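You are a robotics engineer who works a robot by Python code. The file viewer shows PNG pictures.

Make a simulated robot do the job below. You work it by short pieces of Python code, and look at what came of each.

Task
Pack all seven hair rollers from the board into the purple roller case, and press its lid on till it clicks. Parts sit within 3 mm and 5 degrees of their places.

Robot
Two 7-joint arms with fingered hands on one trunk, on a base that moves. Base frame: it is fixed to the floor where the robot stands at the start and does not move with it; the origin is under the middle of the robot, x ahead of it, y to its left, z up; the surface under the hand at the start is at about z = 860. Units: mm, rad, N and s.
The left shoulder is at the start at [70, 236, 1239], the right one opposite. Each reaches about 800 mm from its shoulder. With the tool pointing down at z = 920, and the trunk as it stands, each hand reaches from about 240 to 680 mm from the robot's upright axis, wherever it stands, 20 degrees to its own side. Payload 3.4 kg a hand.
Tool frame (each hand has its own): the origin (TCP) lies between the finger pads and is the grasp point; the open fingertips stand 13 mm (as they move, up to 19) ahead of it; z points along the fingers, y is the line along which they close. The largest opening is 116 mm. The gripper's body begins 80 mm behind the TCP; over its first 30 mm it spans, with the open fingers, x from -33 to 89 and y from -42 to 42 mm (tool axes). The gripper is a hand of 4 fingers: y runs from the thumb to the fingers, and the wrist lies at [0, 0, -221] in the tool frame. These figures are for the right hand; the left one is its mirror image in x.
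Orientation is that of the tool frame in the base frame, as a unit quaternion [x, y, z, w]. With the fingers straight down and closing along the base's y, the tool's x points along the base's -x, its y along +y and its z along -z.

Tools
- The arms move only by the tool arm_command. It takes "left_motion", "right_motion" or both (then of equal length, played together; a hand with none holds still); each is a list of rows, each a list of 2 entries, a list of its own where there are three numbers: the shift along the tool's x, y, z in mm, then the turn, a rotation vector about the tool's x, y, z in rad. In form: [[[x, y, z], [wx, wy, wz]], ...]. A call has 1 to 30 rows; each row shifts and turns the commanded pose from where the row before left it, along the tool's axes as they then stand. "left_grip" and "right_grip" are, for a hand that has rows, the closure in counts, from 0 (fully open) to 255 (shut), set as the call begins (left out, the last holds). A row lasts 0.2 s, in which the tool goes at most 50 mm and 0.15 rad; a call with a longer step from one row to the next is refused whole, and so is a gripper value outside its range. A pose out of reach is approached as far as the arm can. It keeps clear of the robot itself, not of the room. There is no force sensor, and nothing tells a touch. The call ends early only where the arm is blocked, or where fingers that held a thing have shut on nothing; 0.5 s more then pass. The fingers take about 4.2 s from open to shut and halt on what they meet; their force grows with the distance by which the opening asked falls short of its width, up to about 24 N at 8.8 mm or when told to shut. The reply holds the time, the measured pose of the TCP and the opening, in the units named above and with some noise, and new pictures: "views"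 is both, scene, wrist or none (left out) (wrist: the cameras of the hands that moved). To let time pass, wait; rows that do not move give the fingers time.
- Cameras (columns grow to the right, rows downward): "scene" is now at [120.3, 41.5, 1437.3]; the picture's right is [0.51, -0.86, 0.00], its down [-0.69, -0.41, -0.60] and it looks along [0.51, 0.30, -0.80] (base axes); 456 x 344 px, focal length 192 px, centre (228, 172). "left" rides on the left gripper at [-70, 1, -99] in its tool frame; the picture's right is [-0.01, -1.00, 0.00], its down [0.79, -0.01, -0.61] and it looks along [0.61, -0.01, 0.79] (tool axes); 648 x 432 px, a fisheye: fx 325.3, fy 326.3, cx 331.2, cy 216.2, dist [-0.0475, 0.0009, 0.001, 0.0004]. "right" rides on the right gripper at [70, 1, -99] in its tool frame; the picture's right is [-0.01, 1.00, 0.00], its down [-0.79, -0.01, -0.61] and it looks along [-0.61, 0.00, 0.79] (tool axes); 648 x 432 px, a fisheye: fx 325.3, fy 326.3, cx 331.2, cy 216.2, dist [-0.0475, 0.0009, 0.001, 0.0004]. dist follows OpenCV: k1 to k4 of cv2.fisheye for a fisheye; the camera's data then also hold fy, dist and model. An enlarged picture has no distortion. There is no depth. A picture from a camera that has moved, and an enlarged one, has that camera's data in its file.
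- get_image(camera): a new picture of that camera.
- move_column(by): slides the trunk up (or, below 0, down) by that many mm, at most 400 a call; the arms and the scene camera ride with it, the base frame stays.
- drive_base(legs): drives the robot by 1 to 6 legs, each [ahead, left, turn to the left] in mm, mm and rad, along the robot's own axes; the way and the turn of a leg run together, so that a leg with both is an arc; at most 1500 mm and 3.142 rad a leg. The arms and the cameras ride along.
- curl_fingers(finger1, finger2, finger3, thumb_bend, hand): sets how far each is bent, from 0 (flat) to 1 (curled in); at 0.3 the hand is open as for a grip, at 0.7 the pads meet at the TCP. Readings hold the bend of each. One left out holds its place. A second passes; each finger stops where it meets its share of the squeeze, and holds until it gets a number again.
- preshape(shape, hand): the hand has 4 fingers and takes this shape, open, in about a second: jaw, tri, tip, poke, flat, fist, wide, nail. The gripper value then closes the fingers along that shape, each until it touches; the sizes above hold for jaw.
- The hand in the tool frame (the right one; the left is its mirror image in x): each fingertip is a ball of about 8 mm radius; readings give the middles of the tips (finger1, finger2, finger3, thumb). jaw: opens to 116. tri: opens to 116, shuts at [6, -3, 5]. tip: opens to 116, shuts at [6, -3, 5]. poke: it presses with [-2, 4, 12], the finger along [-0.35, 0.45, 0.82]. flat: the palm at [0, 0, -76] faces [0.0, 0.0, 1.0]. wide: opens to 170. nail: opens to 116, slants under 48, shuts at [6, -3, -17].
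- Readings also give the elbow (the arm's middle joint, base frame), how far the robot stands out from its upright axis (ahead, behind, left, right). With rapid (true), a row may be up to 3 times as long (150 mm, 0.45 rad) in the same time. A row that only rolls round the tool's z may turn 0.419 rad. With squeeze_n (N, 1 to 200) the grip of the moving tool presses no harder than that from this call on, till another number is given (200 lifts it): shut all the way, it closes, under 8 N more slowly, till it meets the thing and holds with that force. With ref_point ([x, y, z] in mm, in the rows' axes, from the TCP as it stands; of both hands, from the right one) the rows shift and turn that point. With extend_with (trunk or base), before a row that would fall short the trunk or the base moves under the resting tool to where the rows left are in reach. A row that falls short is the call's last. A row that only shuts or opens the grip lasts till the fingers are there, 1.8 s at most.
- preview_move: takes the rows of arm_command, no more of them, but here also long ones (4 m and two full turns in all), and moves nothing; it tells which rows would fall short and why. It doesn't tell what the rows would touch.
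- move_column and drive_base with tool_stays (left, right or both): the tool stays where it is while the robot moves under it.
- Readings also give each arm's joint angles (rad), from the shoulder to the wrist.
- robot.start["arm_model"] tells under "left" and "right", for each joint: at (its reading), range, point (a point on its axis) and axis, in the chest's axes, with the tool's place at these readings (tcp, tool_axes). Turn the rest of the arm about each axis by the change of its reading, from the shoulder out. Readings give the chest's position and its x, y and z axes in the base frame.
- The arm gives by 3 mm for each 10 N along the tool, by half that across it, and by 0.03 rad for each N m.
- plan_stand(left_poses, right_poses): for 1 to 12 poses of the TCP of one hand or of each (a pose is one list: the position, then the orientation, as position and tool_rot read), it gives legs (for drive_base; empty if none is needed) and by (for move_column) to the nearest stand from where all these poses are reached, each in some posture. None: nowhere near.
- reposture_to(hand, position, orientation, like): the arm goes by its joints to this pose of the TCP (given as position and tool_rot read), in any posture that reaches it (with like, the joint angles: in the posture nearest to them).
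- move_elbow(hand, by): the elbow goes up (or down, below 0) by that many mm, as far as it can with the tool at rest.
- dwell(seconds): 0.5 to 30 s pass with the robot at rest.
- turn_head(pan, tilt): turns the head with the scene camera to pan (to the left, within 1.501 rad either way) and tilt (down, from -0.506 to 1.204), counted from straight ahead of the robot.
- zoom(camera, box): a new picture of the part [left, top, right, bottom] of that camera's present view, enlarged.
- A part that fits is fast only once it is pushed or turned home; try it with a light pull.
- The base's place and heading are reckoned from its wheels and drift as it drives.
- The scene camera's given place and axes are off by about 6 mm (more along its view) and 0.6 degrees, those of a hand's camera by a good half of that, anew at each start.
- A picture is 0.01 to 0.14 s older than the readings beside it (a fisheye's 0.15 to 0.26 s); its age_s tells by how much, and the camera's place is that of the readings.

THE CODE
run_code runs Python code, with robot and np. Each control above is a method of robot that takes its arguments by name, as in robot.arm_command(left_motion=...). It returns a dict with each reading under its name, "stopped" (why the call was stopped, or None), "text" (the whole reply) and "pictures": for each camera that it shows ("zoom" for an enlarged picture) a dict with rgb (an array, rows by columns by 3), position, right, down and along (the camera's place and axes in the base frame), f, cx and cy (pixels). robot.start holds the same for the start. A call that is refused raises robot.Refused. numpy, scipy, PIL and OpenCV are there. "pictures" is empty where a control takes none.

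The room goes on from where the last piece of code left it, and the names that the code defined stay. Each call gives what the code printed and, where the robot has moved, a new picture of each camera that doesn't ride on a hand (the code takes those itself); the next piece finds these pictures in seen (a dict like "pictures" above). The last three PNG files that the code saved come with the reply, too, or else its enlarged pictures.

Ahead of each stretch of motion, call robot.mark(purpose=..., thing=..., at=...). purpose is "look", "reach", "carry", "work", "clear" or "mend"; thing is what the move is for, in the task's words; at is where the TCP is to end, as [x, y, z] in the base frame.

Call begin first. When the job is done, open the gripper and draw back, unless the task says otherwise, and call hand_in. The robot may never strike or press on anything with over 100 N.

Request:
begin()

```text
The code runs in /workdir/runs/start0.
clock: 0.0
left_position: [376.7, 428.8, 1116.0]
left_tool_rot: [-0.001, 1.0, -0.001, -0.001]
left_finger_gap: 116.2
left_shape: jaw
left_bend: [0.3, 0.3, 0.3, 0.3]
left_fingertips: [[-19.6, 66.0, 4.6], [19.3, 65.7, 5.4], [19.3, -66.5, 4.4], [-19.4, -65.8, 4.5]]
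left_joint angles: [0.344, 1.691, -0.094, 1.95, -1.37, 1.758, -1.199]
left_elbow: [86.5, 511.8, 1279.2]
right_position: [474.3, 3.2, 1123.6]
right_tool_rot: [0.0, 1.0, -0.001, -0.001]
right_finger_gap: 116.0
right_shape: jaw
right_bend: [0.3, 0.3, 0.3, 0.3]
right_fingertips: [[19.3, 66.1, 4.9], [-19.2, 66.0, 4.0], [-19.0, -65.3, 4.5], [18.6, -66.0, 5.0]]
right_joint angles: [1.723, 0.211, -1.431, 1.398, -1.452, 1.765, 2.779]
right_elbow: [340.0, -265.6, 1284.6]
trunk travel left (down, up): [-746.0, 194.0]
robot x, y, heading: [-0.9, -1.3, 0.001]
stands out: [521.0, 263.0, 574.0, 329.0]
chest position: [4.2, 1.8, 1239.1]
chest axes: [[1.0, 0.0, -0.0025], [0.0, 1.0, -0.0016], [0.0025, 0.0016, 1.0]]
head pan, tilt: [0.531, 0.929]
at 0 s; pictures: scene
```

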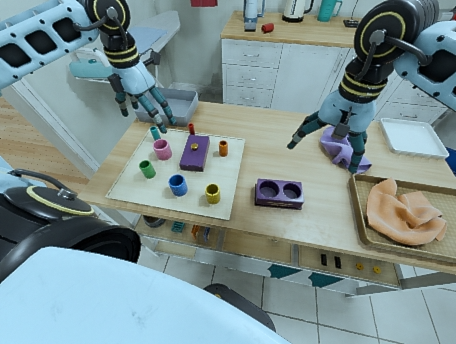

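```python
print(robot.start.keys())
p=robot.start['pictures']['scene']
print({k:v for k,v in p.items() if k!='rgb'})
z1=robot.zoom(camera='scene',box=[120,110,250,215])
z2=robot.zoom(camera='scene',box=[240,160,320,220])
for z in (z1,z2): print({k:(v if k!='rgb' else v.shape) for k,v in z['pictures']['zoom'].items()})
print(robot.start['arm_model'])
```

```text
dict_keys(['stopped', 'text', 'clock', 'left_position', 'left_tool_rot', 'left_finger_gap', 'left_shape', 'left_bend', 'left_fingertips', 'left_joint angles', 'left_elbow', 'right_position', 'right_tool_rot', 'right_finger_gap', 'right_shape', 'right_bend', 'right_fingertips', 'right_joint angles', 'right_elbow', 'trunk travel left (down, up)', 'robot x, y, heading', 'stands out', 'chest position', 'chest axes', 'head pan, tilt', 'pictures', 'arm_model'])
{'position': array([ 120.3,   41.5, 1437.3]), 'right': array([ 5.063e-01, -8.624e-01,  1.000e-04]), 'down': array([-0.6922, -0.4064, -0.5963]), 'along': array([ 0.5143,  0.3018, -0.8027]), 'f': 191.7, 'cx': 228.0, 'cy': 172.0, 'age_s': 0.038}
{'position': array([ 120.3,   41.5, 1437.3]), 'right': array([ 5.063e-01, -8.624e-01,  1.000e-04]), 'down': array([-0.6922, -0.4064, -0.5963]), 'along': array([ 0.5143,  0.3018, -0.8027]), 'f': 628.1, 'cx': 368.9, 'cy': 203.1, 'age_s': 0.038, 'rgb': (344, 456, 3)}
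{'position': array([ 120.3,   41.5, 1437.3]), 'right': array([ 5.063e-01, -8.624e-01,  1.000e-04]), 'down': array([-0.6922, -0.4064, -0.5963]), 'along': array([ 0.5143,  0.3018, -0.8027]), 'f': 1092.8, 'cx': -68.4, 'cy': 69.4, 'age_s': 0.038, 'rgb': (344, 456, 3)}
{'left': {'at': [0.34313, 1.6914, -0.09442, 1.95006, -1.37026, 1.7579, -1.19834], 'range': [[-1.15192, 2.96706], [-0.40143, 2.56563], [-2.56563, 2.56563], [0.03491, 2.51327], [-2.86234, 2.86234], [-2.00713, 2.00713], [-3.00197, 3.00197]], 'point': [[67.0, 167.3, 0.5], [67.0, 234.2, 0.6], [63.6, 315.6, 10.0], [83.6, 505.9, 39.1], [181.6, 497.8, 63.2], [370.4, 424.1, 102.2], [370.6, 424.2, 47.2]], 'axis': [[0.0, -1.0, -0.0016], [0.9409, -0.0005, 0.3387], [0.0408, -0.9926, -0.1147], [0.246, 0.1213, -0.9616], [-0.9147, 0.3573, -0.189], [0.3632, 0.9317, 0.0033], [-0.0041, -0.002, 1.0]], 'slides': [False, False, False, False, False, False, False], 'tcp': [371.3, 424.5, -119.2], 'tool_axes': [[-1.0, -0.0008, -0.0041], [-0.0008, 1.0, 0.002], [0.0041, 0.002, -1.0]]}, 'right': {'at': [1.72316, 0.21101, -1.43065, 1.39731, -1.45264, 1.76366, 2.77891], 'range': [[-1.15192, 2.96706], [-0.40143, 2.56563], [-2.56563, 2.56563], [0.03491, 2.51327], [-2.86234, 2.86234], [-2.00713, 2.00713], [-3.00197, 3.00197]], 'point': [[67.0, -171.1, 0.0], [67.0, -238.0, -0.1], [146.2, -255.2, 12.2], [336.4, -267.6, 45.9], [396.6, -189.3, 68.3], [468.3, 0.0, 108.5], [468.5, 0.2, 53.5]], 'axis': [[0.0, -1.0, -0.0016], [0.1542, 0.0015, -0.988], [0.9661, -0.2097, 0.1504], [-0.1816, -0.1382, 0.9736], [0.3474, 0.9172, 0.195], [-0.935, 0.3548, -0.0029], [0.0039, 0.0021, -1.0]], 'slides': [False, False, False, False, False, False, False], 'tcp': [469.1, 0.5, -112.9], 'tool_axes': [[-1.0, -0.0001, -0.0039], [-0.0001, 1.0, 0.0021], [0.0039, 0.0021, -1.0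]]}}
at 0 s; pictures: 002_zoom.png, 003_zoom.png
```

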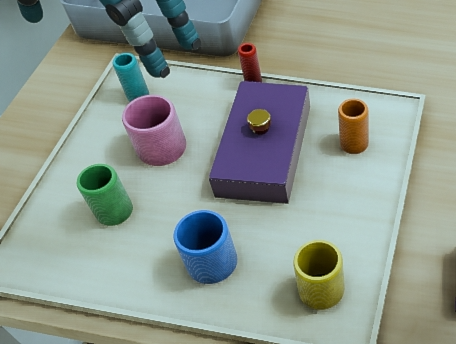

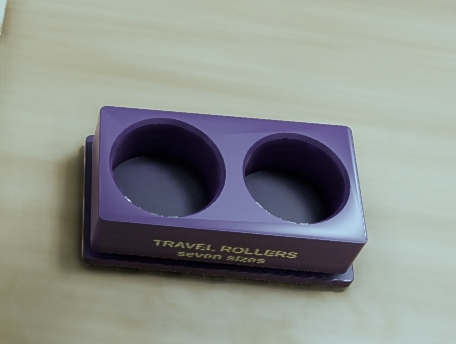

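```python
from PIL import Image
import cv2
def save(p,name,s=1):
    im=Image.fromarray(p['rgb'])
    if s!=1: im=im.resize((int(im.width*s),int(im.height*s)),Image.LANCZOS)
    im.save(name)
L0=robot.get_image(camera='left')['pictures']['left']
R0=robot.get_image(camera='right')['pictures']['right']
S0=robot.get_image(camera='scene')['pictures']['scene']
print({k:v for k,v in L0.items() if k!='rgb'})
save(L0,'L0.png',1.5);save(R0,'R0.png',1.5);save(S0,'S0.png',2.5)
```

```text
{'position': array([ 447.1,  430.2, 1214.8]), 'right': array([ 0.0099, -1.    ,  0.0021]), 'down': array([-0.7939, -0.0066,  0.608 ]), 'along': array([-0.6079, -0.0078, -0.7939]), 'f': 325.3, 'cx': 331.2, 'cy': 216.2, 'fy': 326.3, 'dist': array([-0.0475,  0.0009,  0.001 ,  0.0004]), 'model': 'fisheye', 'age_s': 0.215}
at 0 s; pictures: L0.png, R0.png, S0.png
```

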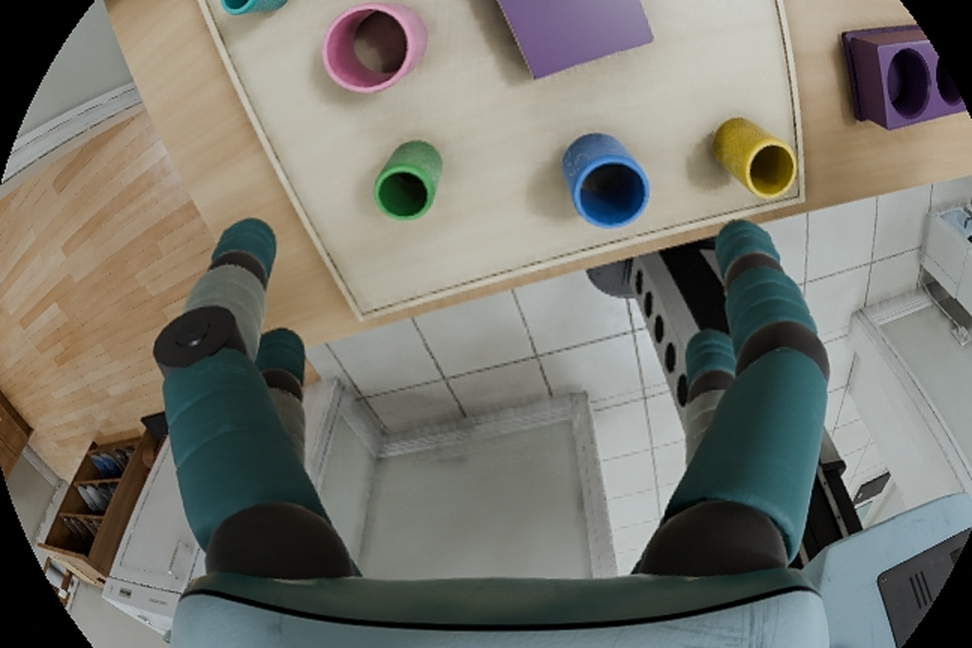

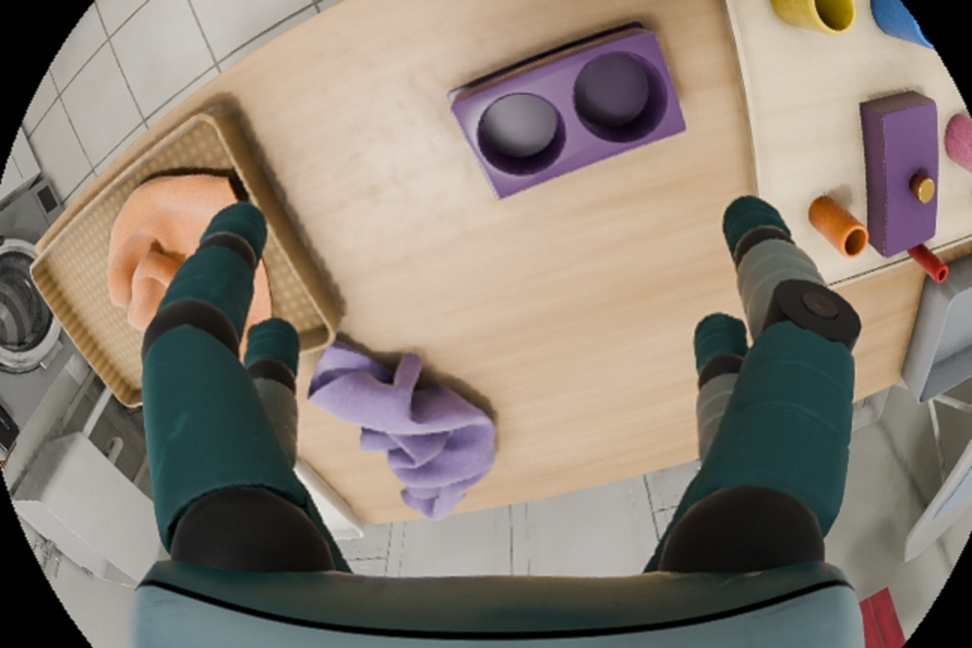

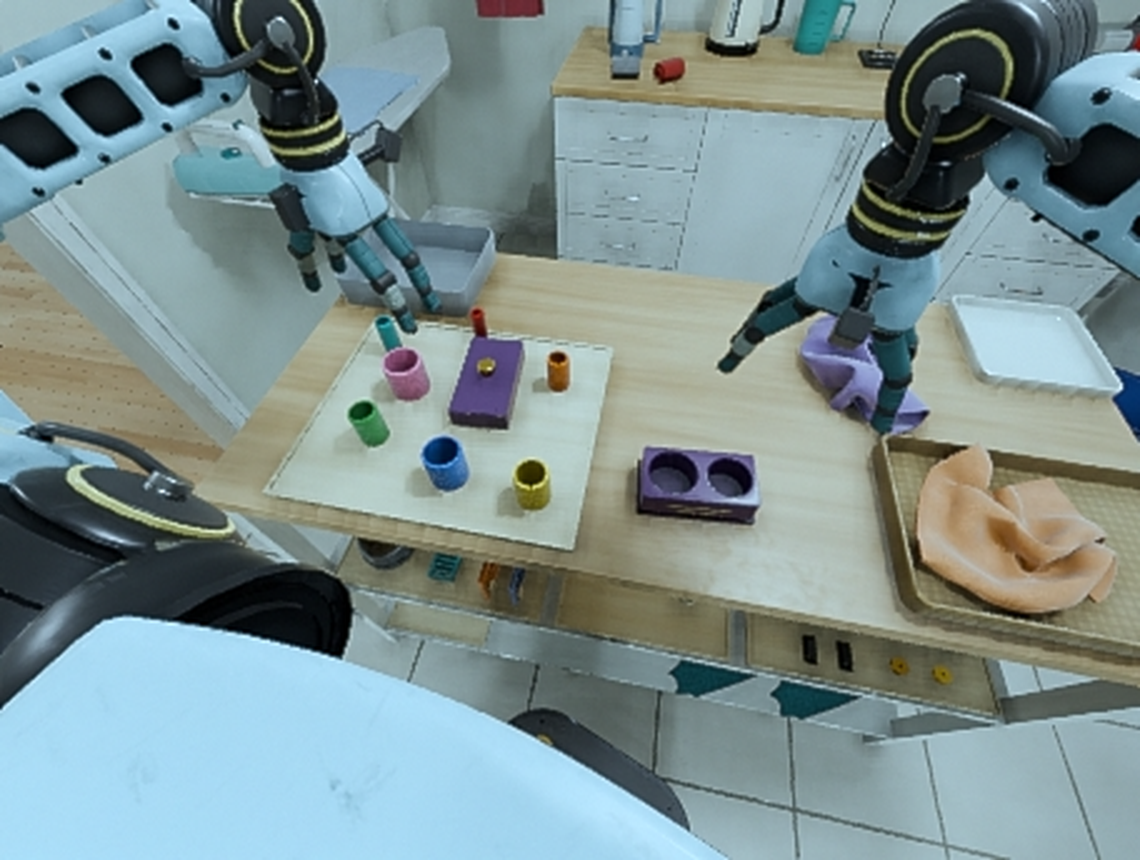

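```python
def zoom(cam,cx,cy,w):
    asp = 344/456 if cam=='scene' else 432/648
    h=w*asp
    W,H=(456,344) if cam=='scene' else (648,432)
    l=min(max(cx-w/2,0),W-w); t=min(max(cy-h/2,0),H-h)
    return robot.zoom(camera=cam,box=[int(round(l)),int(round(t)),int(round(l+w)),int(round(t+h))])['pictures']['zoom']
Z={}
Z['s1']=zoom('scene',165,148,76)
Z['s2']=zoom('scene',205,148,76)
Z['s3']=zoom('scene',195,188,76)
Z['s4']=zoom('scene',160,170,76)
Z['s5']=zoom('scene',279,193,76)
def mosaic(ps,name,cols=2,s=1):
    ims=[p['rgb'] if isinstance(p,dict) else p for p in ps]
    h=max(i.shape[0] for i in ims);w=max(i.shape[1] for i in ims)
    rows=(len(ims)+cols-1)//cols
    M=np.zeros((rows*h,cols*w,3),np.uint8)
    for k,i in enumerate(ims): M[(k//cols)*h:(k//cols)*h+i.shape[0],(k%cols)*w:(k%cols)*w+i.shape[1]]=i
    save({'rgb':M},name,s)
mosaic([Z[k] for k in ('s1','s2','s4','s3')],'m1.png',s=1.5)
Z['r1']=zoom('right',378,72,190)
Z['l1']=zoom('left',260,75,220)
print({k:(v if k!='rgb' else v.shape) for k,v in Z['r1'].items()})
save(Z['r1'],'r1.png',1.5);save(Z['l1'],'l1.png',1.5)
```

```text
{'position': array([ 403.8,    2. , 1223.8]), 'right': array([ 9.4e-03,  1.0e+00, -8.0e-04]), 'down': array([ 0.7952, -0.0069,  0.6063]), 'along': array([ 0.6063, -0.0064, -0.7952]), 'f': 859.7, 'cx': 153.5, 'cy': 794.4, 'age_s': 0.223, 'rgb': (648, 648, 3)}
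at 0 s; pictures: m1.png, r1.png, l1.png
```

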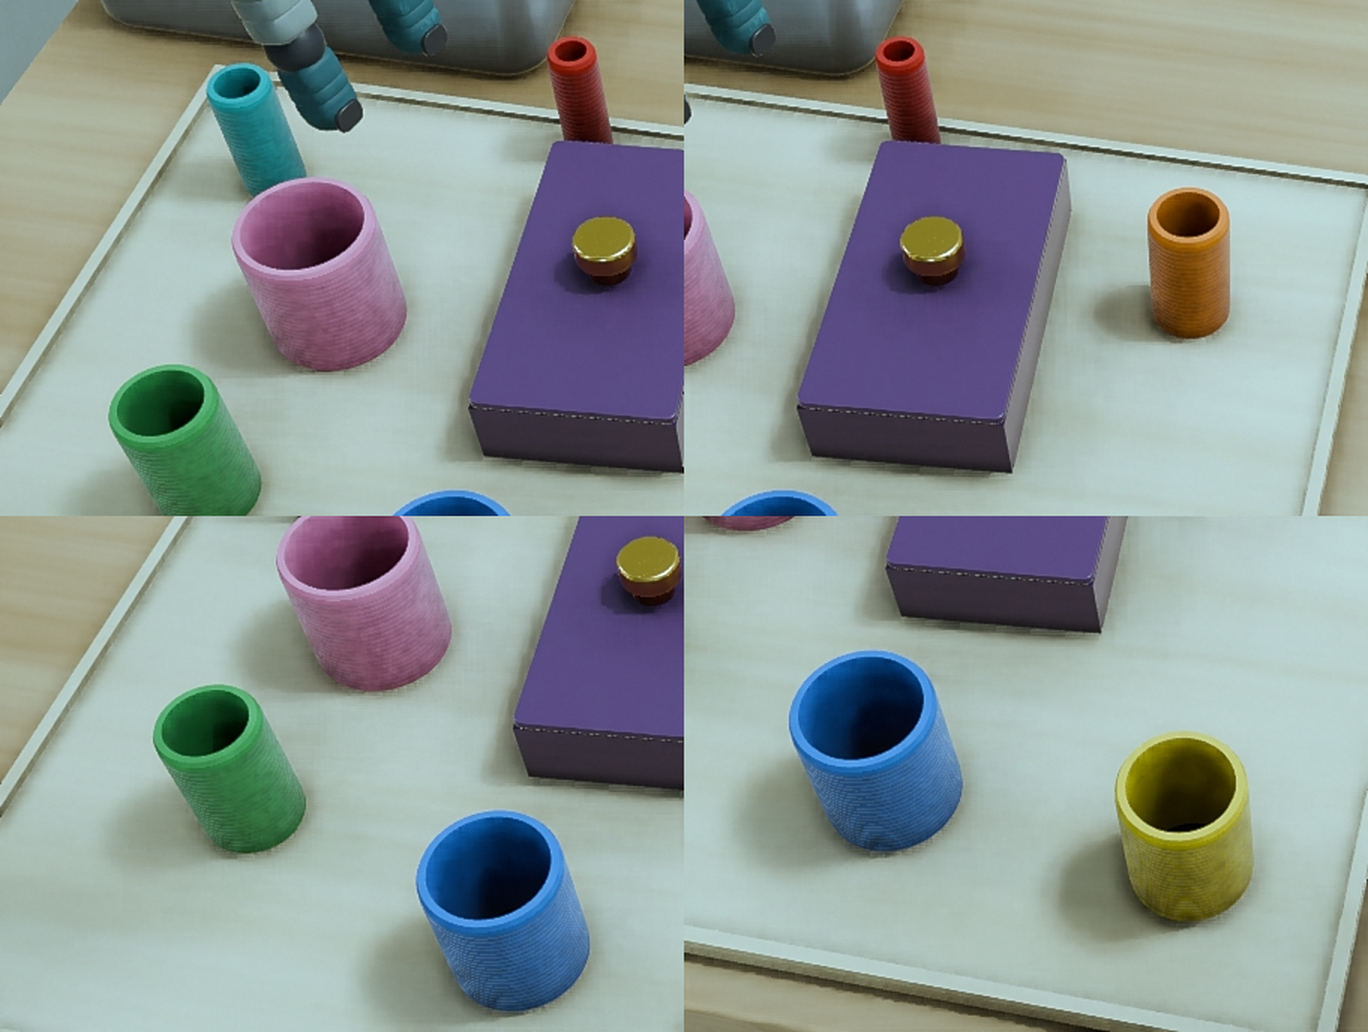

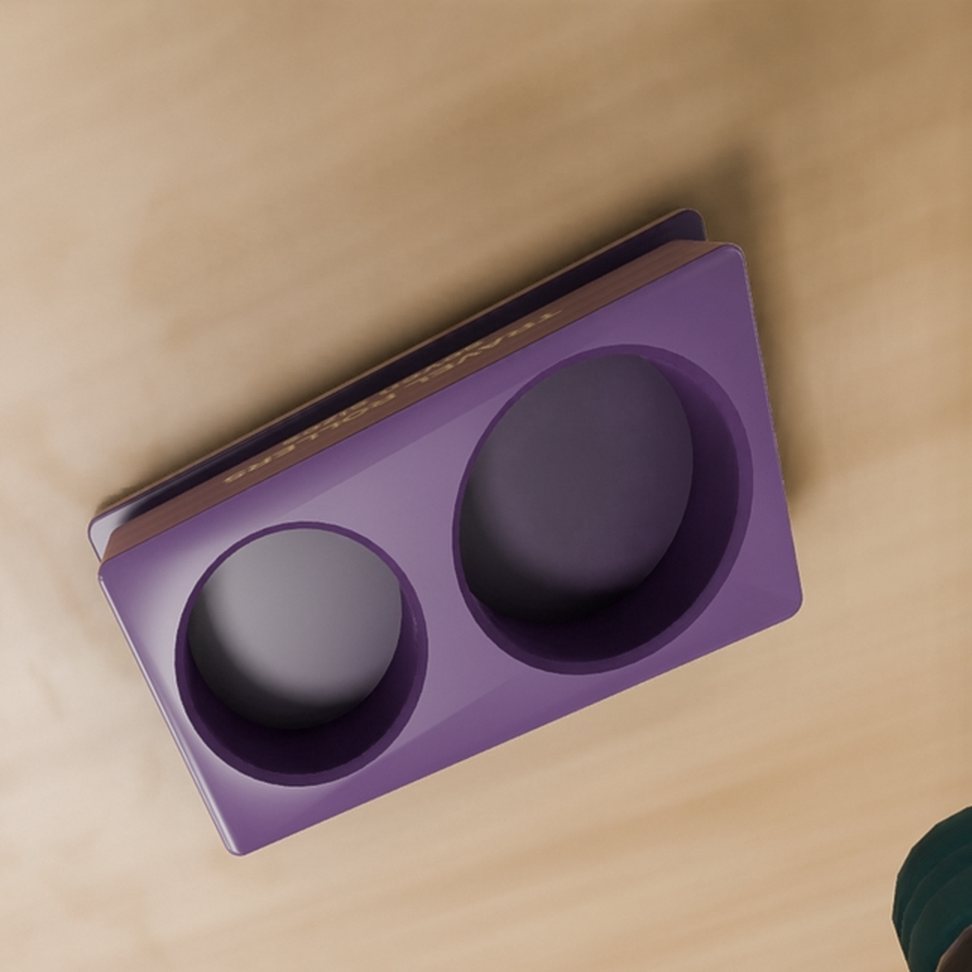

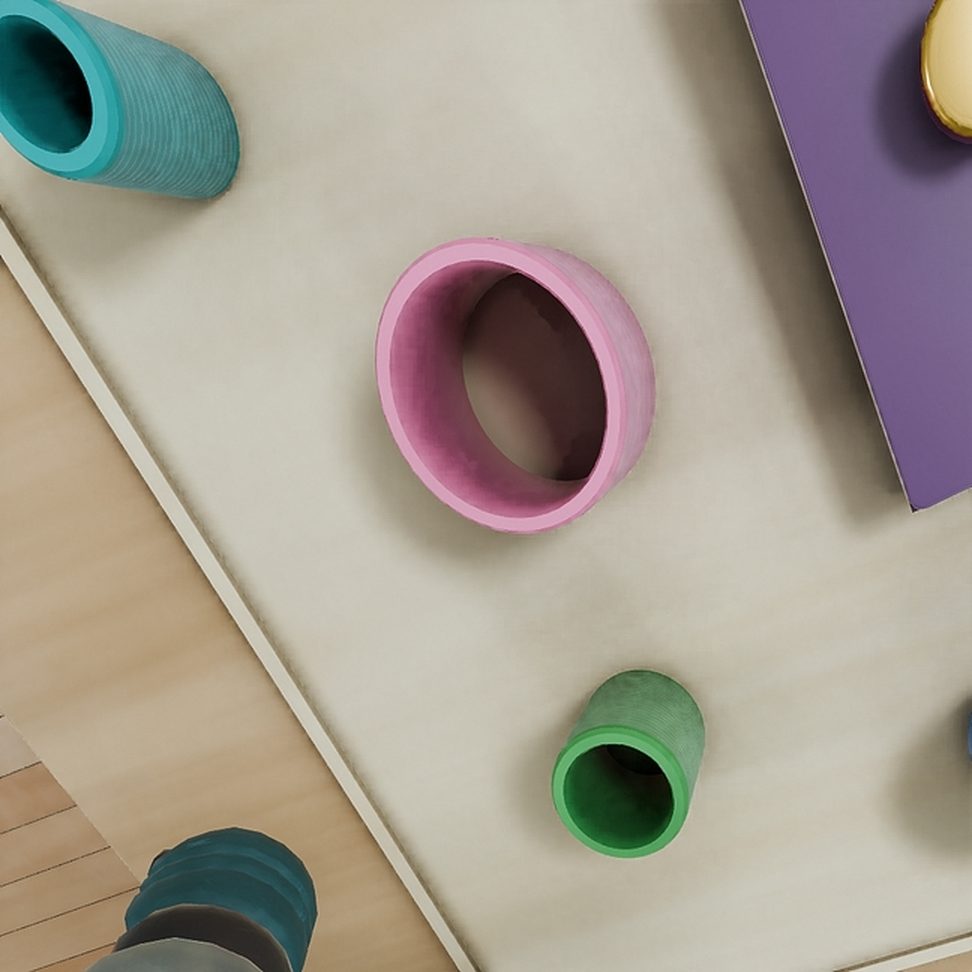

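```python
def proj(p,X):
    X=np.atleast_2d(np.array(X,float)); d=X-p['position']
    x=d@p['right'];y=d@p['down'];z=d@p['along']
    if p.get('model')=='fisheye':
        r=np.hypot(x,y);th=np.arctan2(r,z);k=p['dist']
        td=th*(1+k[0]*th**2+k[1]*th**4+k[2]*th**6+k[3]*th**8)
        return np.c_[p['cx']+p['f']*td*x/np.maximum(r,1e-9),p['cy']+p['fy']*td*y/np.maximum(r,1e-9)]
    return np.c_[p['cx']+p['f']*x/z,p['cy']+p.get('fy',p['f'])*y/z]
def ray(p,u,v):
    x=(u-p['cx'])/p['f'];y=(v-p['cy'])/p.get('fy',p['f'])
    if p.get('model')=='fisheye':
        td=np.hypot(x,y);th=td;k=p['dist']
        for _ in range(20): th=td/(1+k[0]*th**2+k[1]*th**4+k[2]*th**6+k[3]*th**8)
        d=np.sin(th)*(x*p['right']+y*p['down'])/max(td,1e-9)+np.cos(th)*p['along']
    else: d=x*p['right']+y*p['down']+p['along']
    return d/np.linalg.norm(d)
def onz(p,u,v,z):
    d=ray(p,u,v);return p['position']+d*(z-p['position'][2])/d[2]
def tri(obs):
    A=np.zeros((3,3));b=np.zeros(3)
    for p,u,v in obs:
        d=ray(p,u,v);M=np.eye(3)-np.outer(d,d);A+=M;b+=M@p['position']
    X=np.linalg.solve(A,b)
    return X,[np.linalg.norm(np.cross(X-p['position'],ray(p,u,v))) for p,u,v in obs]
np.set_printoptions(precision=2,suppress=True)
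print('pink',tri([(Z['s1'],302/1.5,226/1.5),(Z['l1'],499/1.5,387/1.5)]))
print('green',tri([(Z['s1'],162/1.5,404/1.5),(Z['l1'],619/1.5,795/1.5)]))
print('teal',tri([(Z['s1'],239/1.5,85/1.5),(Z['l1'],40/1.5,84/1.5)]))
Z['l2']=zoom('left',455,115,190)
Z['l3']=zoom('left',590,55,110)
Z['r2']=zoom('right',590,125,150)
for k in ('l2','l3','r2'): save(Z[k],k+'.png',1.5)
```

```text
pink (array([428.01, 505.41, 933.55]), [np.float64(2.8990227693727157), np.float64(2.8990227693727233)])
green (array([330.69, 489.17, 930.58]), [np.float64(2.4541305873051438), np.float64(2.4541305873050665)])
teal (array([477.06, 585.74, 936.55]), [np.float64(2.6921622068676294), np.float64(2.692162206867675)])
at 0 s; pictures: l2.png, l3.png, r2.png
```

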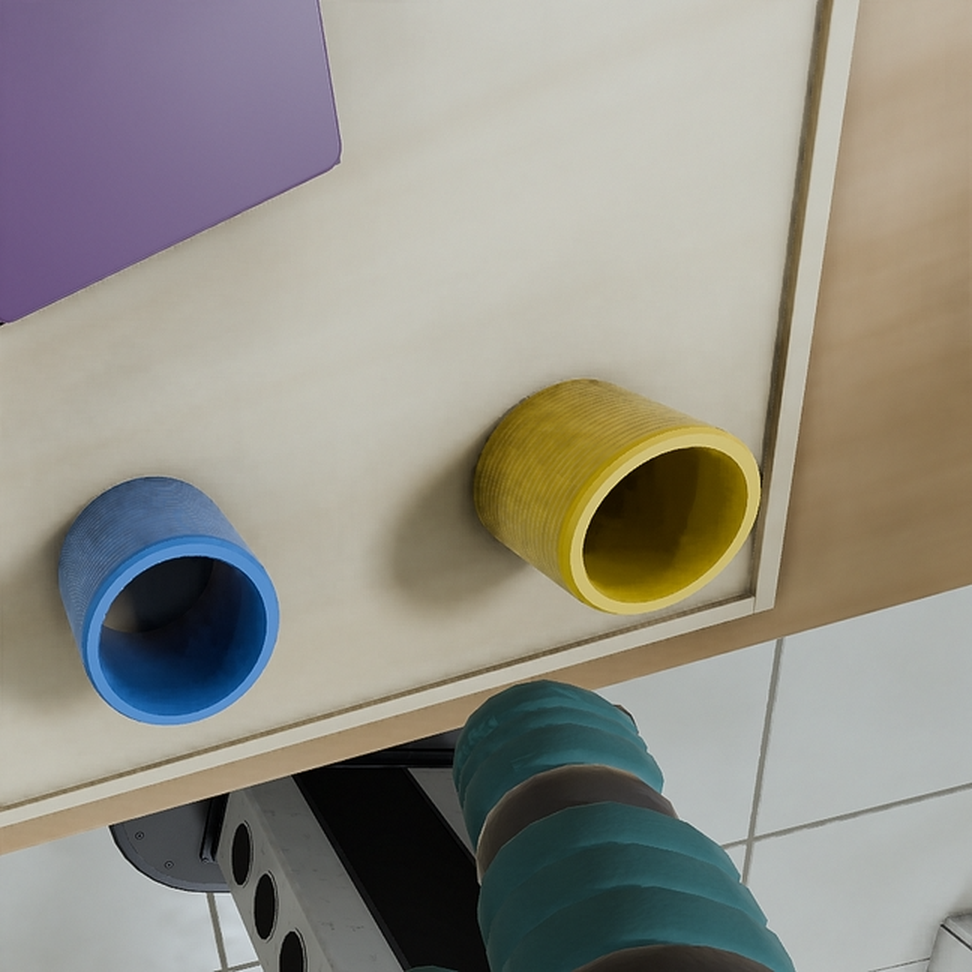

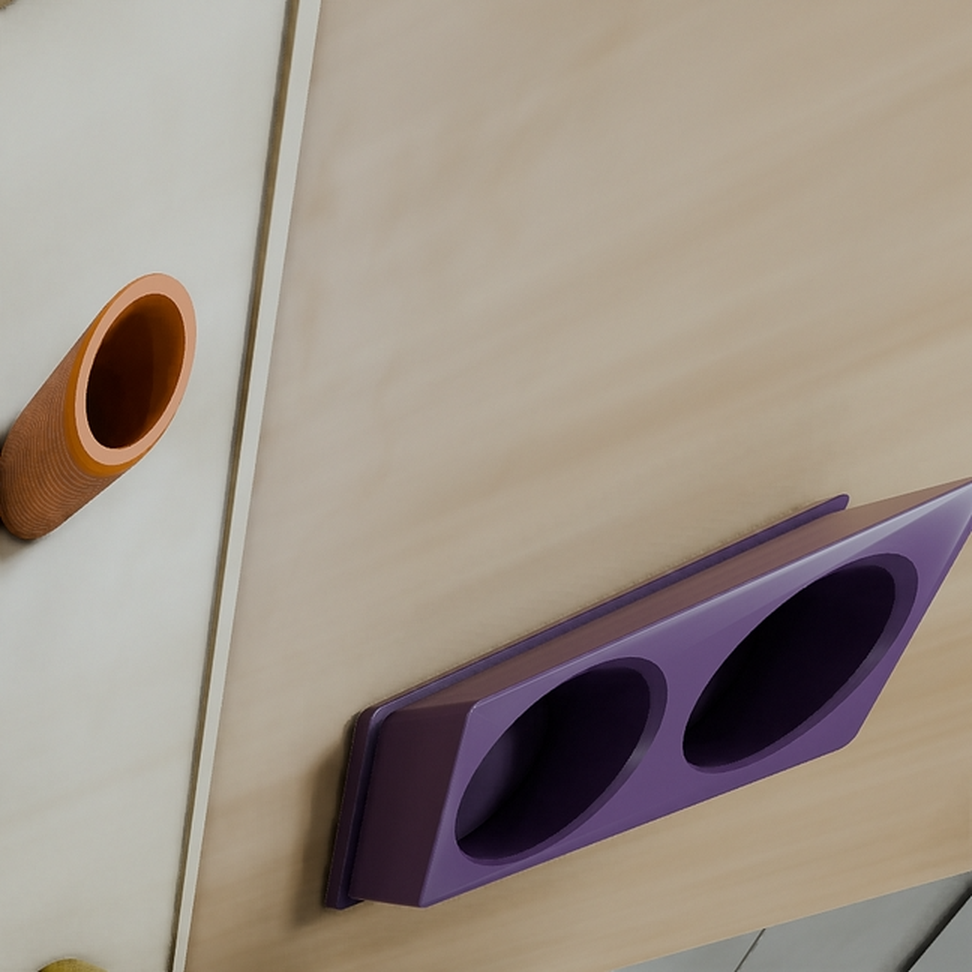

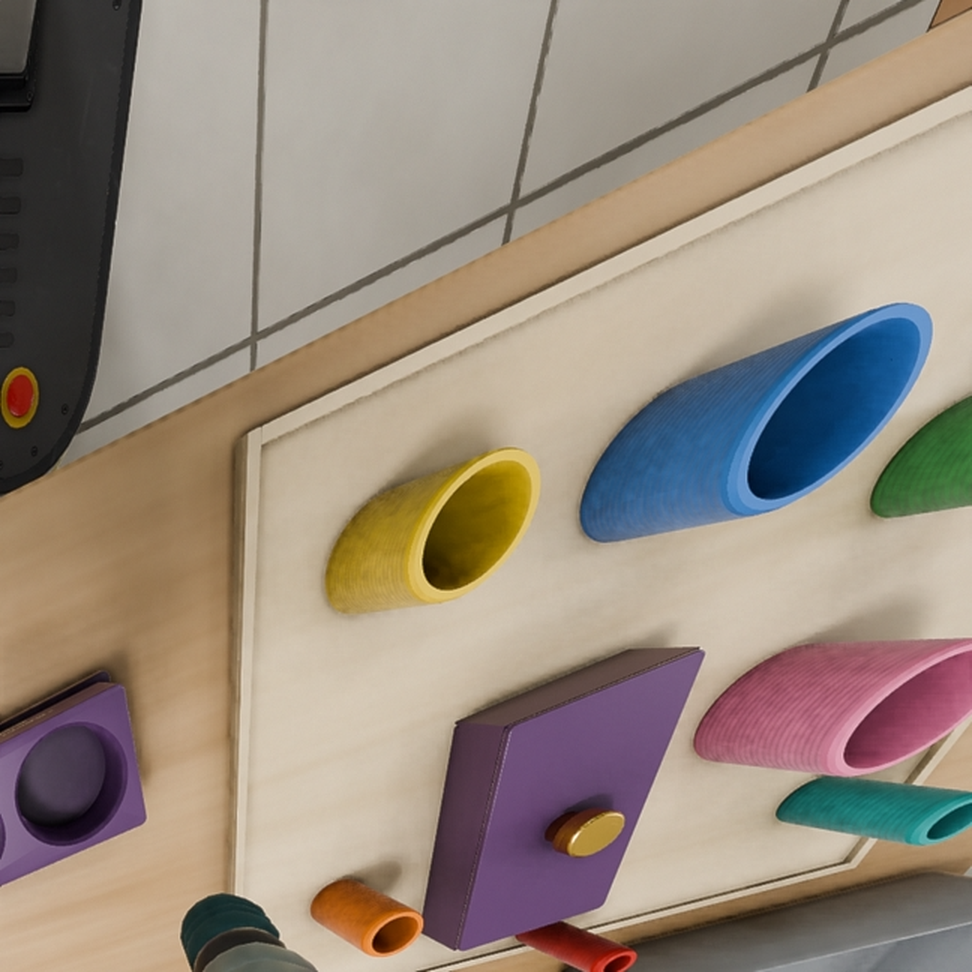

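```python
from scipy.spatial.transform import Rotation as Rot
from scipy.optimize import least_squares
from scipy.ndimage import map_coordinates, gaussian_filter
for k,p in Z.items(): p['cam']={'s':'scene','l':'left','r':'right'}[k[0]]; print(k,p['position'],p['right']*100,p['along']*100,p['f'])
def corr(p,c):
    R=np.c_[p['right'],p['down'],p['along']]
    U,_,Vt=np.linalg.svd(R);R=U@Vt
    q=dict(p);q['position']=p['position']+R@c[:3]
    R=R@Rot.from_rotvec(c[3:6]).as_matrix()
    q['right'],q['down'],q['along']=R.T
    return q
pts={
'pink':[('s1',302,226),('l1',499,387)],
'green':[('s1',162,404),('l1',619,795)],
'teal':[('s1',239,85),('l1',40,84),('r2',955,818)],
'blue':[('s3',862-684,708-516),('l2',182,634),('r2',836,408)],
'yellow':[('s3',1182-684,785-516),('l2',665,524),('r2',477,526)],
'orange':[('s2',1189-684,214),('l3',136,371),('r2',396,934)],
'red':[('s1',571,53),('r2',616,961)],
'knob':[('s1',604,239),('r2',595,832)],
'lidA':[('s2',799-684,406),('l1',916,510),('r2',705,650)],
'lidB':[('s2',1004-684,422),('l2',342,160),('r2',508,728)],
'lidC':[('s2',1066-684,154),('r2',460,950)],
'lidD':[('s2',882-684,141),('r2',602,908)],
'lidAb':[('s2',813-684,456),('r2',628,649)],
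'lidBb':[('s2',1012-684,472),('r2',455,724)],
'cA':[('r1',741,242),('l3',423,908),('s5',98*1.5,220*1.5)],
'cB':[('r1',96,570),('l3',848,747),('s5',367*1.5,243*1.5)],
'cC':[('r1',234,858),('s5',351*1.5,126*1.5)],
'cD':[('r1',804,613),('l3',472,704),('s5',101*1.5,105*1.5)],
'board':[('l2',774,609),('r2',245,433)],
}
names=list(pts)
X0=np.array([tri([(Z[k],u/1.5,v/1.5) for k,u,v in pts[n]])[0] for n in names])
cams=['scene','left','right']
sig={'scene':np.array([4,4,7,.007,.007,.007]),'left':np.array([2,2,3.5,.004,.004,.004]),'right':np.array([2,2,3.5,.004,.004,.004])}
def res(x):
    C={c:x[6*i:6*i+6]*sig[c] for i,c in enumerate(cams)};X=x[18:].reshape(-1,3)
    r=list(x[:18]);Q={k:corr(p,C[p['cam']]) for k,p in Z.items()}
    for n,P in zip(names,X):
        for k,u,v in pts[n]: r+=list((proj(Q[k],P)[0]-[u/1.5,v/1.5])/1.5)
    return np.array(r)
s=least_squares(res,np.r_[np.zeros(18),X0.ravel()],loss='soft_l1')
C={c:s.x[6*i:6*i+6]*sig[c] for i,c in enumerate(cams)}
for c in cams: print(c,C[c][:3],np.degrees(C[c][3:]))
P0=dict(zip(names,s.x[18:].reshape(-1,3)))
for n in names: print(n,P0[n])
print(np.abs(s.fun).max(),s.fun.std())
```

```text
s1 [ 120.3   41.5 1437.3] [ 50.63 -86.24   0.01] [ 51.43  30.18 -80.27] 1137.1
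s2 [ 120.3   41.5 1437.3] [ 50.63 -86.24   0.01] [ 51.43  30.18 -80.27] 1137.1
s3 [ 120.3   41.5 1437.3] [ 50.63 -86.24   0.01] [ 51.43  30.18 -80.27] 1137.1
s4 [ 120.3   41.5 1437.3] [ 50.63 -86.24   0.01] [ 51.43  30.18 -80.27] 1137.1
s5 [ 120.3   41.5 1437.3] [ 50.63 -86.24   0.01] [ 51.43  30.18 -80.27] 1137.1
r1 [ 403.8    2.  1223.8] [  0.94 100.    -0.08] [ 60.63  -0.64 -79.52] 859.7
l1 [ 447.1  430.2 1214.8] [   0.99 -100.      0.21] [-60.79  -0.78 -79.39] 682.2
l2 [ 447.1  430.2 1214.8] [   0.99 -100.      0.21] [-60.79  -0.78 -79.39] 753.1
l3 [ 447.1  430.2 1214.8] [   0.99 -100.      0.21] [-60.79  -0.78 -79.39] 390.8
r2 [ 403.8    2.  1223.8] [  0.94 100.    -0.08] [ 60.63  -0.64 -79.52] 323.5
scene [-1.9  -2.57 -3.47] [-0.82  0.53 -0.61]
left [ 0.28  0.51 -0.62] [-0.01 -0.1  -0.17]
right [-0.24 -0.41  4.99] [-0.08 -0.03  0.06]
pink [428.57 508.77 916.8 ]
green [327.19 490.24 918.51]
teal [480.82 596.33 915.67]
blue [330.37 352.49 921.87]
yellow [361.7  235.26 922.6 ]
orange [549.43 308.78 923.18]
red [575.05 481.48 914.89]
knob [489.45 399.82 912.82]
lidA [400.68 403.91 894.15]
lidB [435.33 327.12 894.98]
lidC [577.22 392.22 894.04]
lidD [544.12 472.16 890.67]
lidAb [401.27 405.58 857.97]
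lidBb [437.12 328.25 859.1 ]
cA [413.26 102.3  902.39]
cB [471.96 -29.59 900.1 ]
cC [547.92   1.23 884.8 ]
cD [482.71 133.3  900.68]
board [319.08 150.57 863.44]
7.7869546239493275 1.1978121169648939
at 0 s; pictures: none, as the robot has not moved
```

```python
Z['s6']=dict(z2['pictures']['zoom'],cam='scene')
for n in ('cA','cB','cC','cD'): pts[n]=[(('s6' if k=='s5' else k),u,v) for k,u,v in pts[n]]
s=least_squares(res,np.r_[np.zeros(18),X0.ravel()],loss='soft_l1')
C={c:s.x[6*i:6*i+6]*sig[c] for i,c in enumerate(cams)}
for c in cams: print(c,C[c][:3],np.degrees(C[c][3:]))
P0=dict(zip(names,s.x[18:].reshape(-1,3)))
for n in names: print(n,P0[n])
print(np.abs(s.fun).max(),s.fun.std())
for i in range(4):
    r=robot.get_image(camera='left');print(r.keys(), r['pictures']['left']['position'], r['pictures']['left']['along']*1000)
print(r['text'])
```

```text
scene [ 1.9   1.07 -0.97] [-0.65  0.19  0.27]
left [-0.15  1.06 -0.83] [0.   0.09 0.03]
right [0.36 0.05 4.44] [-0.08  0.02  0.05]
pink [428.69 506.74 920.83]
green [328.4  488.73 922.32]
teal [480.41 592.76 919.74]
blue [330.38 351.9  923.77]
yellow [360.99 234.47 924.07]
orange [549.11 307.54 923.91]
red [572.52 475.95 919.97]
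knob [487.96 396.7  916.34]
lidA [400.65 402.99 896.49]
lidB [434.92 326.28 896.67]
lidC [573.93 387.94 898.43]
lidD [542.39 468.02 895.17]
lidAb [401.17 405.14 860.15]
lidBb [436.47 328.16 860.17]
cA [413.22 102.75 905.04]
cB [471.43 -28.54 904.48]
cC [538.29   2.02 908.47]
cD [482.28 133.57 903.93]
board [319.33 150.38 866.26]
1.9873132386068921 0.500364894177722
dict_keys(['stopped', 'text', 'taken', 'pictures']) [ 447.1  430.2 1214.8] [-607.9   -7.8 -793.9]
dict_keys(['stopped', 'text', 'taken', 'pictures']) [ 447.1  430.2 1214.8] [-607.9   -7.8 -793.9]
dict_keys(['stopped', 'text', 'taken', 'pictures']) [ 447.1  430.2 1214.8] [-607.9   -7.8 -793.9]
dict_keys(['stopped', 'text', 'taken', 'pictures']) [ 447.1  430.2 1214.8] [-607.9   -7.8 -793.9]
taken
at 0 s; pictures: none, as the robot has not moved
```

```python
def cc(p): return corr(p,C[p['cam']])
def circ(c,r,n=72,a0=0,a1=2*np.pi):
    a=np.linspace(a0,a1,n,endpoint=False);return np.c_[c[0]+r*np.cos(a),c[1]+r*np.sin(a),np.full(n,c[2])]
def lab(p):
    if 'lab' not in p:
        p['lab']=gaussian_filter(cv2.cvtColor(p['rgb'],cv2.COLOR_RGB2LAB).astype(float),(0.7,0.7,0))
    return p['lab']
def edges(p,uv,nrm,w,sign=0,thr=2.0):
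    I=lab(p);t=np.arange(-w,w+.01,.25);out=[];idx=[]
    H,W=I.shape[:2]
    for i,(a,n) in enumerate(zip(uv,nrm)):
        q=a+t[:,None]*n
        if q.min()<1 or q[:,0].max()>W-2 or q[:,1].max()>H-2: continue
        v=np.stack([map_coordinates(I[...,c],[q[:,1],q[:,0]],order=1) for c in range(3)],1)
        g=gaussian_filter(np.gradient(v,.25,axis=0),(2,0))
        m=np.linalg.norm(g,axis=1) if sign==0 else sign*g[:,0]
        j=np.argmax(m)
        if 0<j<len(t)-1 and m[j]>thr: out.append(q[j]);idx.append(i)
    return np.array(out).reshape(-1,2),np.array(idx,int)
def circ_edges(p,q,c,r,w,sign=0,n=72,thr=2.0):
    uv=proj(q,circ(c,r,n));tg=np.roll(uv,-1,0)-np.roll(uv,1,0);nr=np.c_[tg[:,1],-tg[:,0]];nr/=np.linalg.norm(nr,axis=1)[:,None]
    if np.mean(np.sum(nr*(uv-uv.mean(0)),1))<0: nr=-nr
    return edges(p,uv,nr,w,sign,thr)
def onzs(q,E,z): return np.array([onz(q,u,v,z) for u,v in E])
def fitcirc(p,c,r,ws=(6,3,2),sign=1,q=None,fixr=False):
    q=q or cc(p);c=np.array(c,float)
    for w in ws:
        E,_=circ_edges(p,q,c,r,w,sign);X=onzs(q,E,c[2])
        r0=r
        s=least_squares(lambda x:np.hypot(X[:,0]-x[0],X[:,1]-x[1])-(r0 if fixr else x[2]),[c[0],c[1],r],loss='cauchy',f_scale=.3)
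        c[:2]=s.x[:2];r=s.x[2]
    good=np.abs(s.fun)<.6
    return c,r,E[good],np.median(np.abs(s.fun))
rin0=dict(pink=25,blue=22,yellow=19,green=16,orange=12.5,teal=9.5,red=6.5)
RE={}
for n in rin0:
    for k,_,_ in pts[n]:
        try:
            c,r,E,e=fitcirc(Z[k],P0[n],rin0[n]);RE[n,k]=E
            print(n,k,c,'ID %.1f'%(2*r),len(E),'%.2f'%e)
        except Exception as ex: print(n,k,ex)
def overlay(p,curves,s=2,q=None,crop=None):
    q=q or cc(p)
    im=cv2.resize(p['rgb'],None,fx=s,fy=s,interpolation=cv2.INTER_CUBIC).copy()
    for X in curves:
        for u,v in (proj(q,X) if X.shape[1]==3 else X):
            if abs(u)<1e4 and abs(v)<1e4: cv2.circle(im,(int(round((u+.5)*s-.5)),int(round((v+.5)*s-.5))),1,(255,255,255) if X.shape[1]==3 else (255,0,0),-1)
    return im
cur=[]
for n in rin0:
    c=P0[n];cur+=[circ(c,rin0[n],36),circ(c-[0,0,1.5],rin0[n]+4,36),circ([c[0],c[1],862],rin0[n]+4,36)]
mosaic([overlay(Z[k],cur) for k in ('s1','s2','s4','s3')],'m1.png')
```

```text
pink s1 [428.7  508.39 920.83] ID 50.6 72 0.03
pink l1 [426.9  506.95 920.83] ID 51.1 70 0.08
blue s3 [330.62 352.47 923.77] ID 44.5 72 0.01
blue l2 [330.17 352.1  923.77] ID 44.7 72 0.01
blue r2 [331.53 350.57 923.77] ID 44.2 72 0.01
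yellow s3 [361.11 235.1  924.07] ID 38.3 72 0.00
yellow l2 [360.63 234.76 924.07] ID 38.6 72 0.01
yellow r2 [361.14 233.91 924.07] ID 38.2 72 0.01
green s1 [328.79 490.   922.32] ID 32.4 72 0.00
green l1 [327.53 489.15 922.32] ID 32.7 72 0.01
orange s2 [548.36 308.13 923.91] ID 26.1 72 0.01
orange l3 [548.65 307.85 923.91] ID 26.5 72 0.00
orange r2 [548.24 305.95 923.91] ID 25.9 72 0.01
teal s1 [481.76 594.69 919.74] ID 20.1 72 0.01
teal l1 [480.07 593.63 919.74] ID 20.8 51 0.01
teal r2 [481.85 593.8  919.74] ID 19.9 47 0.01
red s1 [574.23 477.74 919.97] ID 14.1 72 0.00
red r2 [573.65 477.12 919.97] ID 13.5 48 0.05
at 0 s; pictures: m1.png
```

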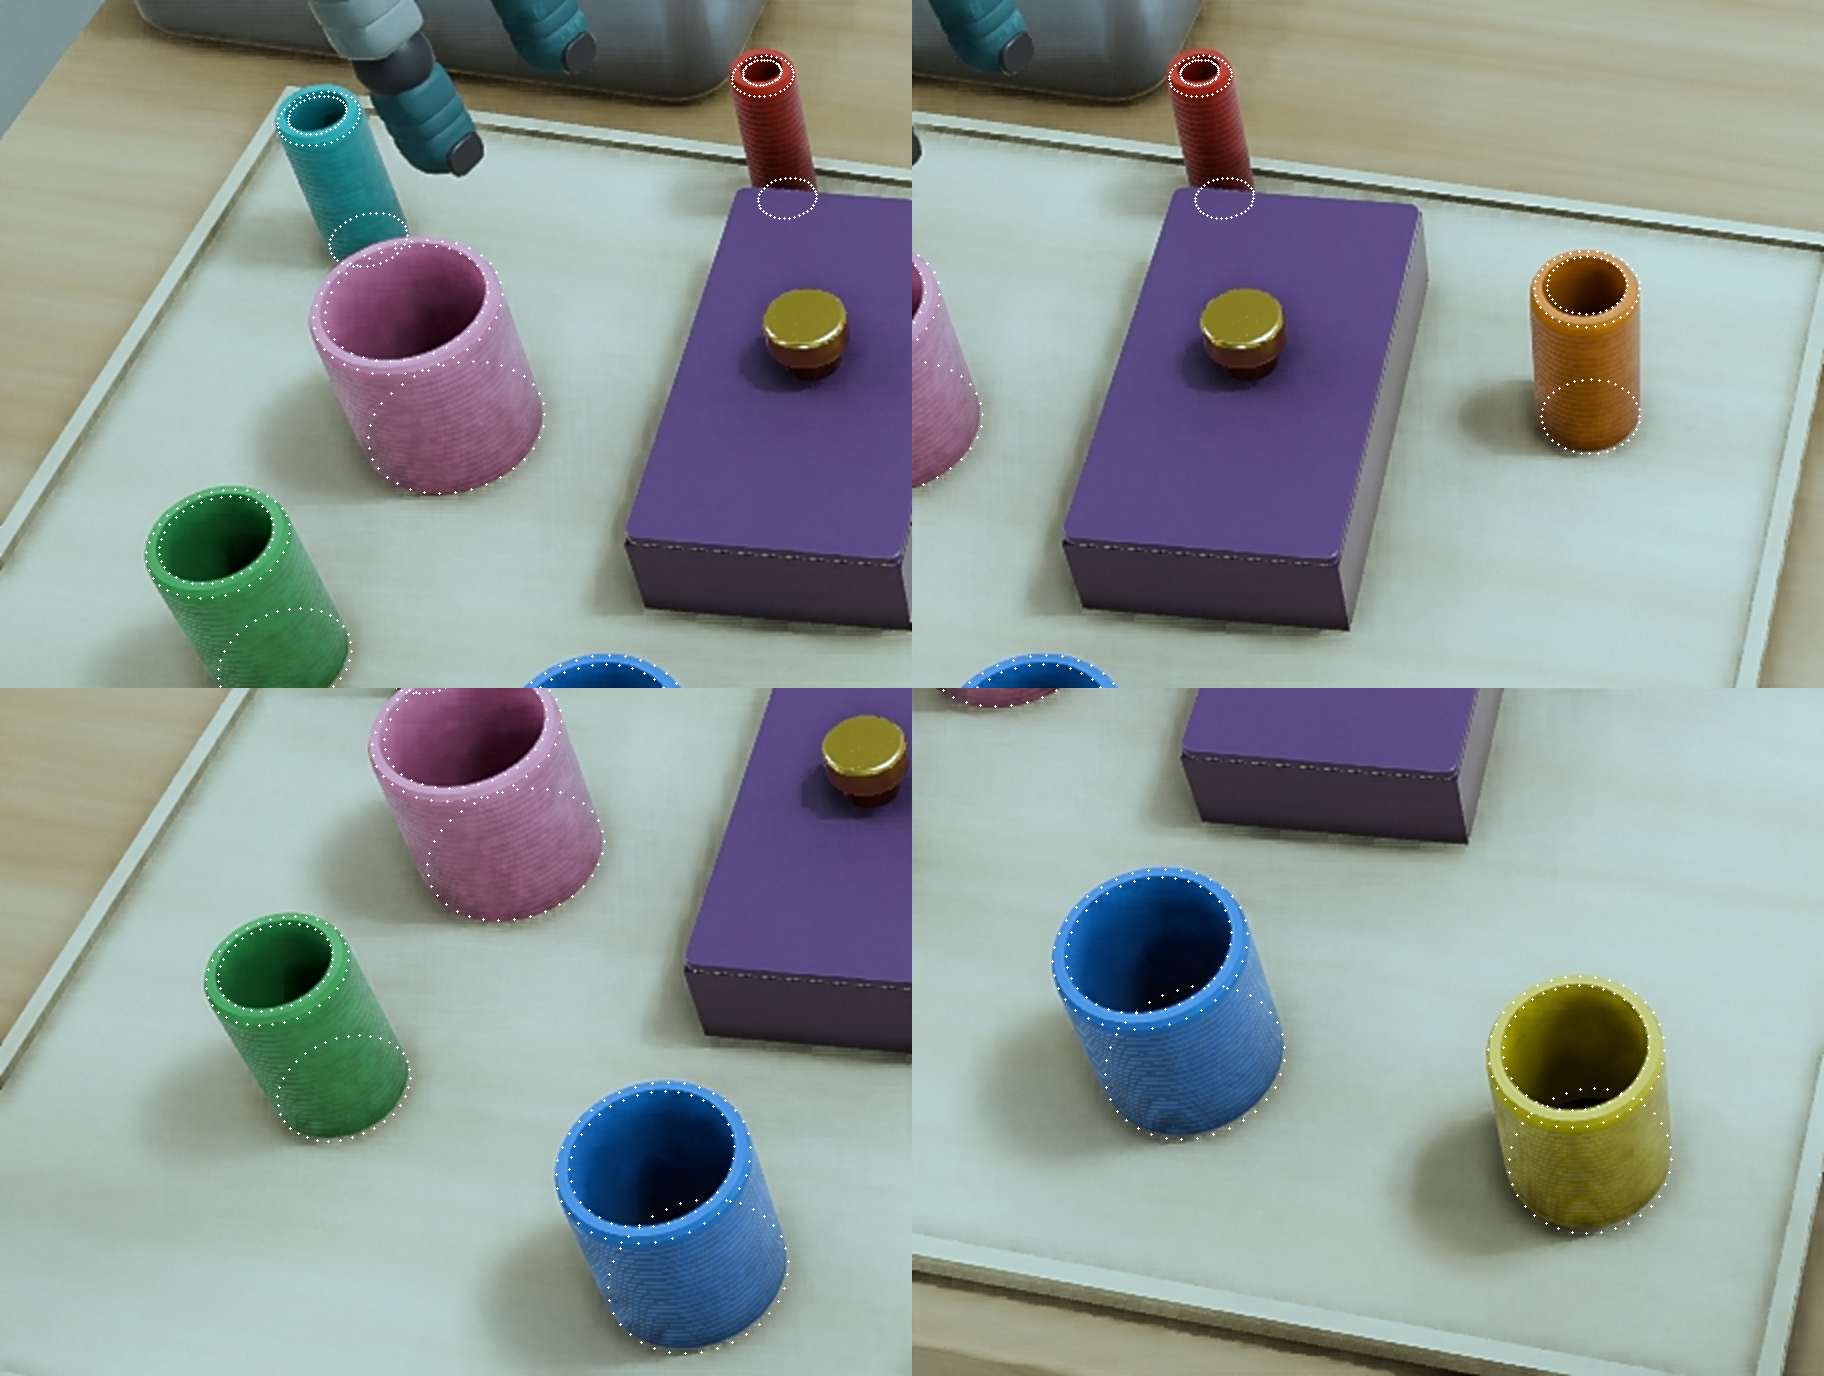

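```python
Z['s0']=dict(z1['pictures']['zoom'],cam='scene');S0['cam']='scene'
for n in ('pink','blue','yellow'):
    for p in (S0,Z['s0'],Z[pts[n][0][0]]):
        c,r,E,e=fitcirc(p,P0[n],rin0[n],ws=(2,1.5));print(n,p['f'],c,2*r,len(E))
q=cc(Z['r1'])
wA=onz(q,602/1.5,510/1.5,905);wB=onz(q,301/1.5,654/1.5,905);print(wA,wB)
cur=[]
for n,w,r0 in (('wA',wA,33.5),('wB',wB,30.5)):
    for k in ('r1','s5','l3'):
        c,r,E,e=fitcirc(Z[k],w,r0,ws=(5,3,2));RE[n,k]=E;print(n,k,c,2*r,len(E),e)
ims=[overlay(Z[k],[RE['wA',k],RE['wB',k]],s=(2 if k=='s5' else 1.4)) for k in ('r1','l3','s5')]
mosaic(ims,'m1.png')
```

```text
pink 191.7 [430.09 512.21 920.83] 47.23216230134498 41
pink 628.1 [428.82 508.84 920.83] 50.18167370707544 70
pink 1137.1 [428.7  508.4  920.83] 50.61066539101814 72
blue 191.7 [332.25 355.4  923.77] 42.33747271861672 32
blue 628.1 [330.68 352.95 923.77] 44.237551842599125 72
blue 1137.1 [330.62 352.48 923.77] 44.46495428825727 72
yellow 191.7 [362.   237.32 924.07] 34.71683565496538 62
yellow 628.1 [361.19 235.48 924.07] 37.98439088741927 72
yellow 1137.1 [361.1  235.1  924.07] 38.31806271153216 72
[460.37  83.27 905.  ] [489.86  18.   905.  ]
wA r1 [462.43  83.2  905.  ] 65.18582108334765 72 0.0015763828052719475
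wA s5 [462.78  83.92 905.  ] 65.27360027725061 69 0.1235391542975286
wA l3 [462.99  84.82 905.  ] 65.41320526801988 69 0.014217123227833639
wB r1 [491.45  17.9  905.  ] 59.180952164568694 72 0.004164226395367621
wB s5 [492.25  18.42 905.  ] 59.28207575678421 72 0.01204237797206531
wB l3 [492.38  19.3  905.  ] 59.370463119378456 71 0.004926070874383015
at 0 s; pictures: m1.png
```

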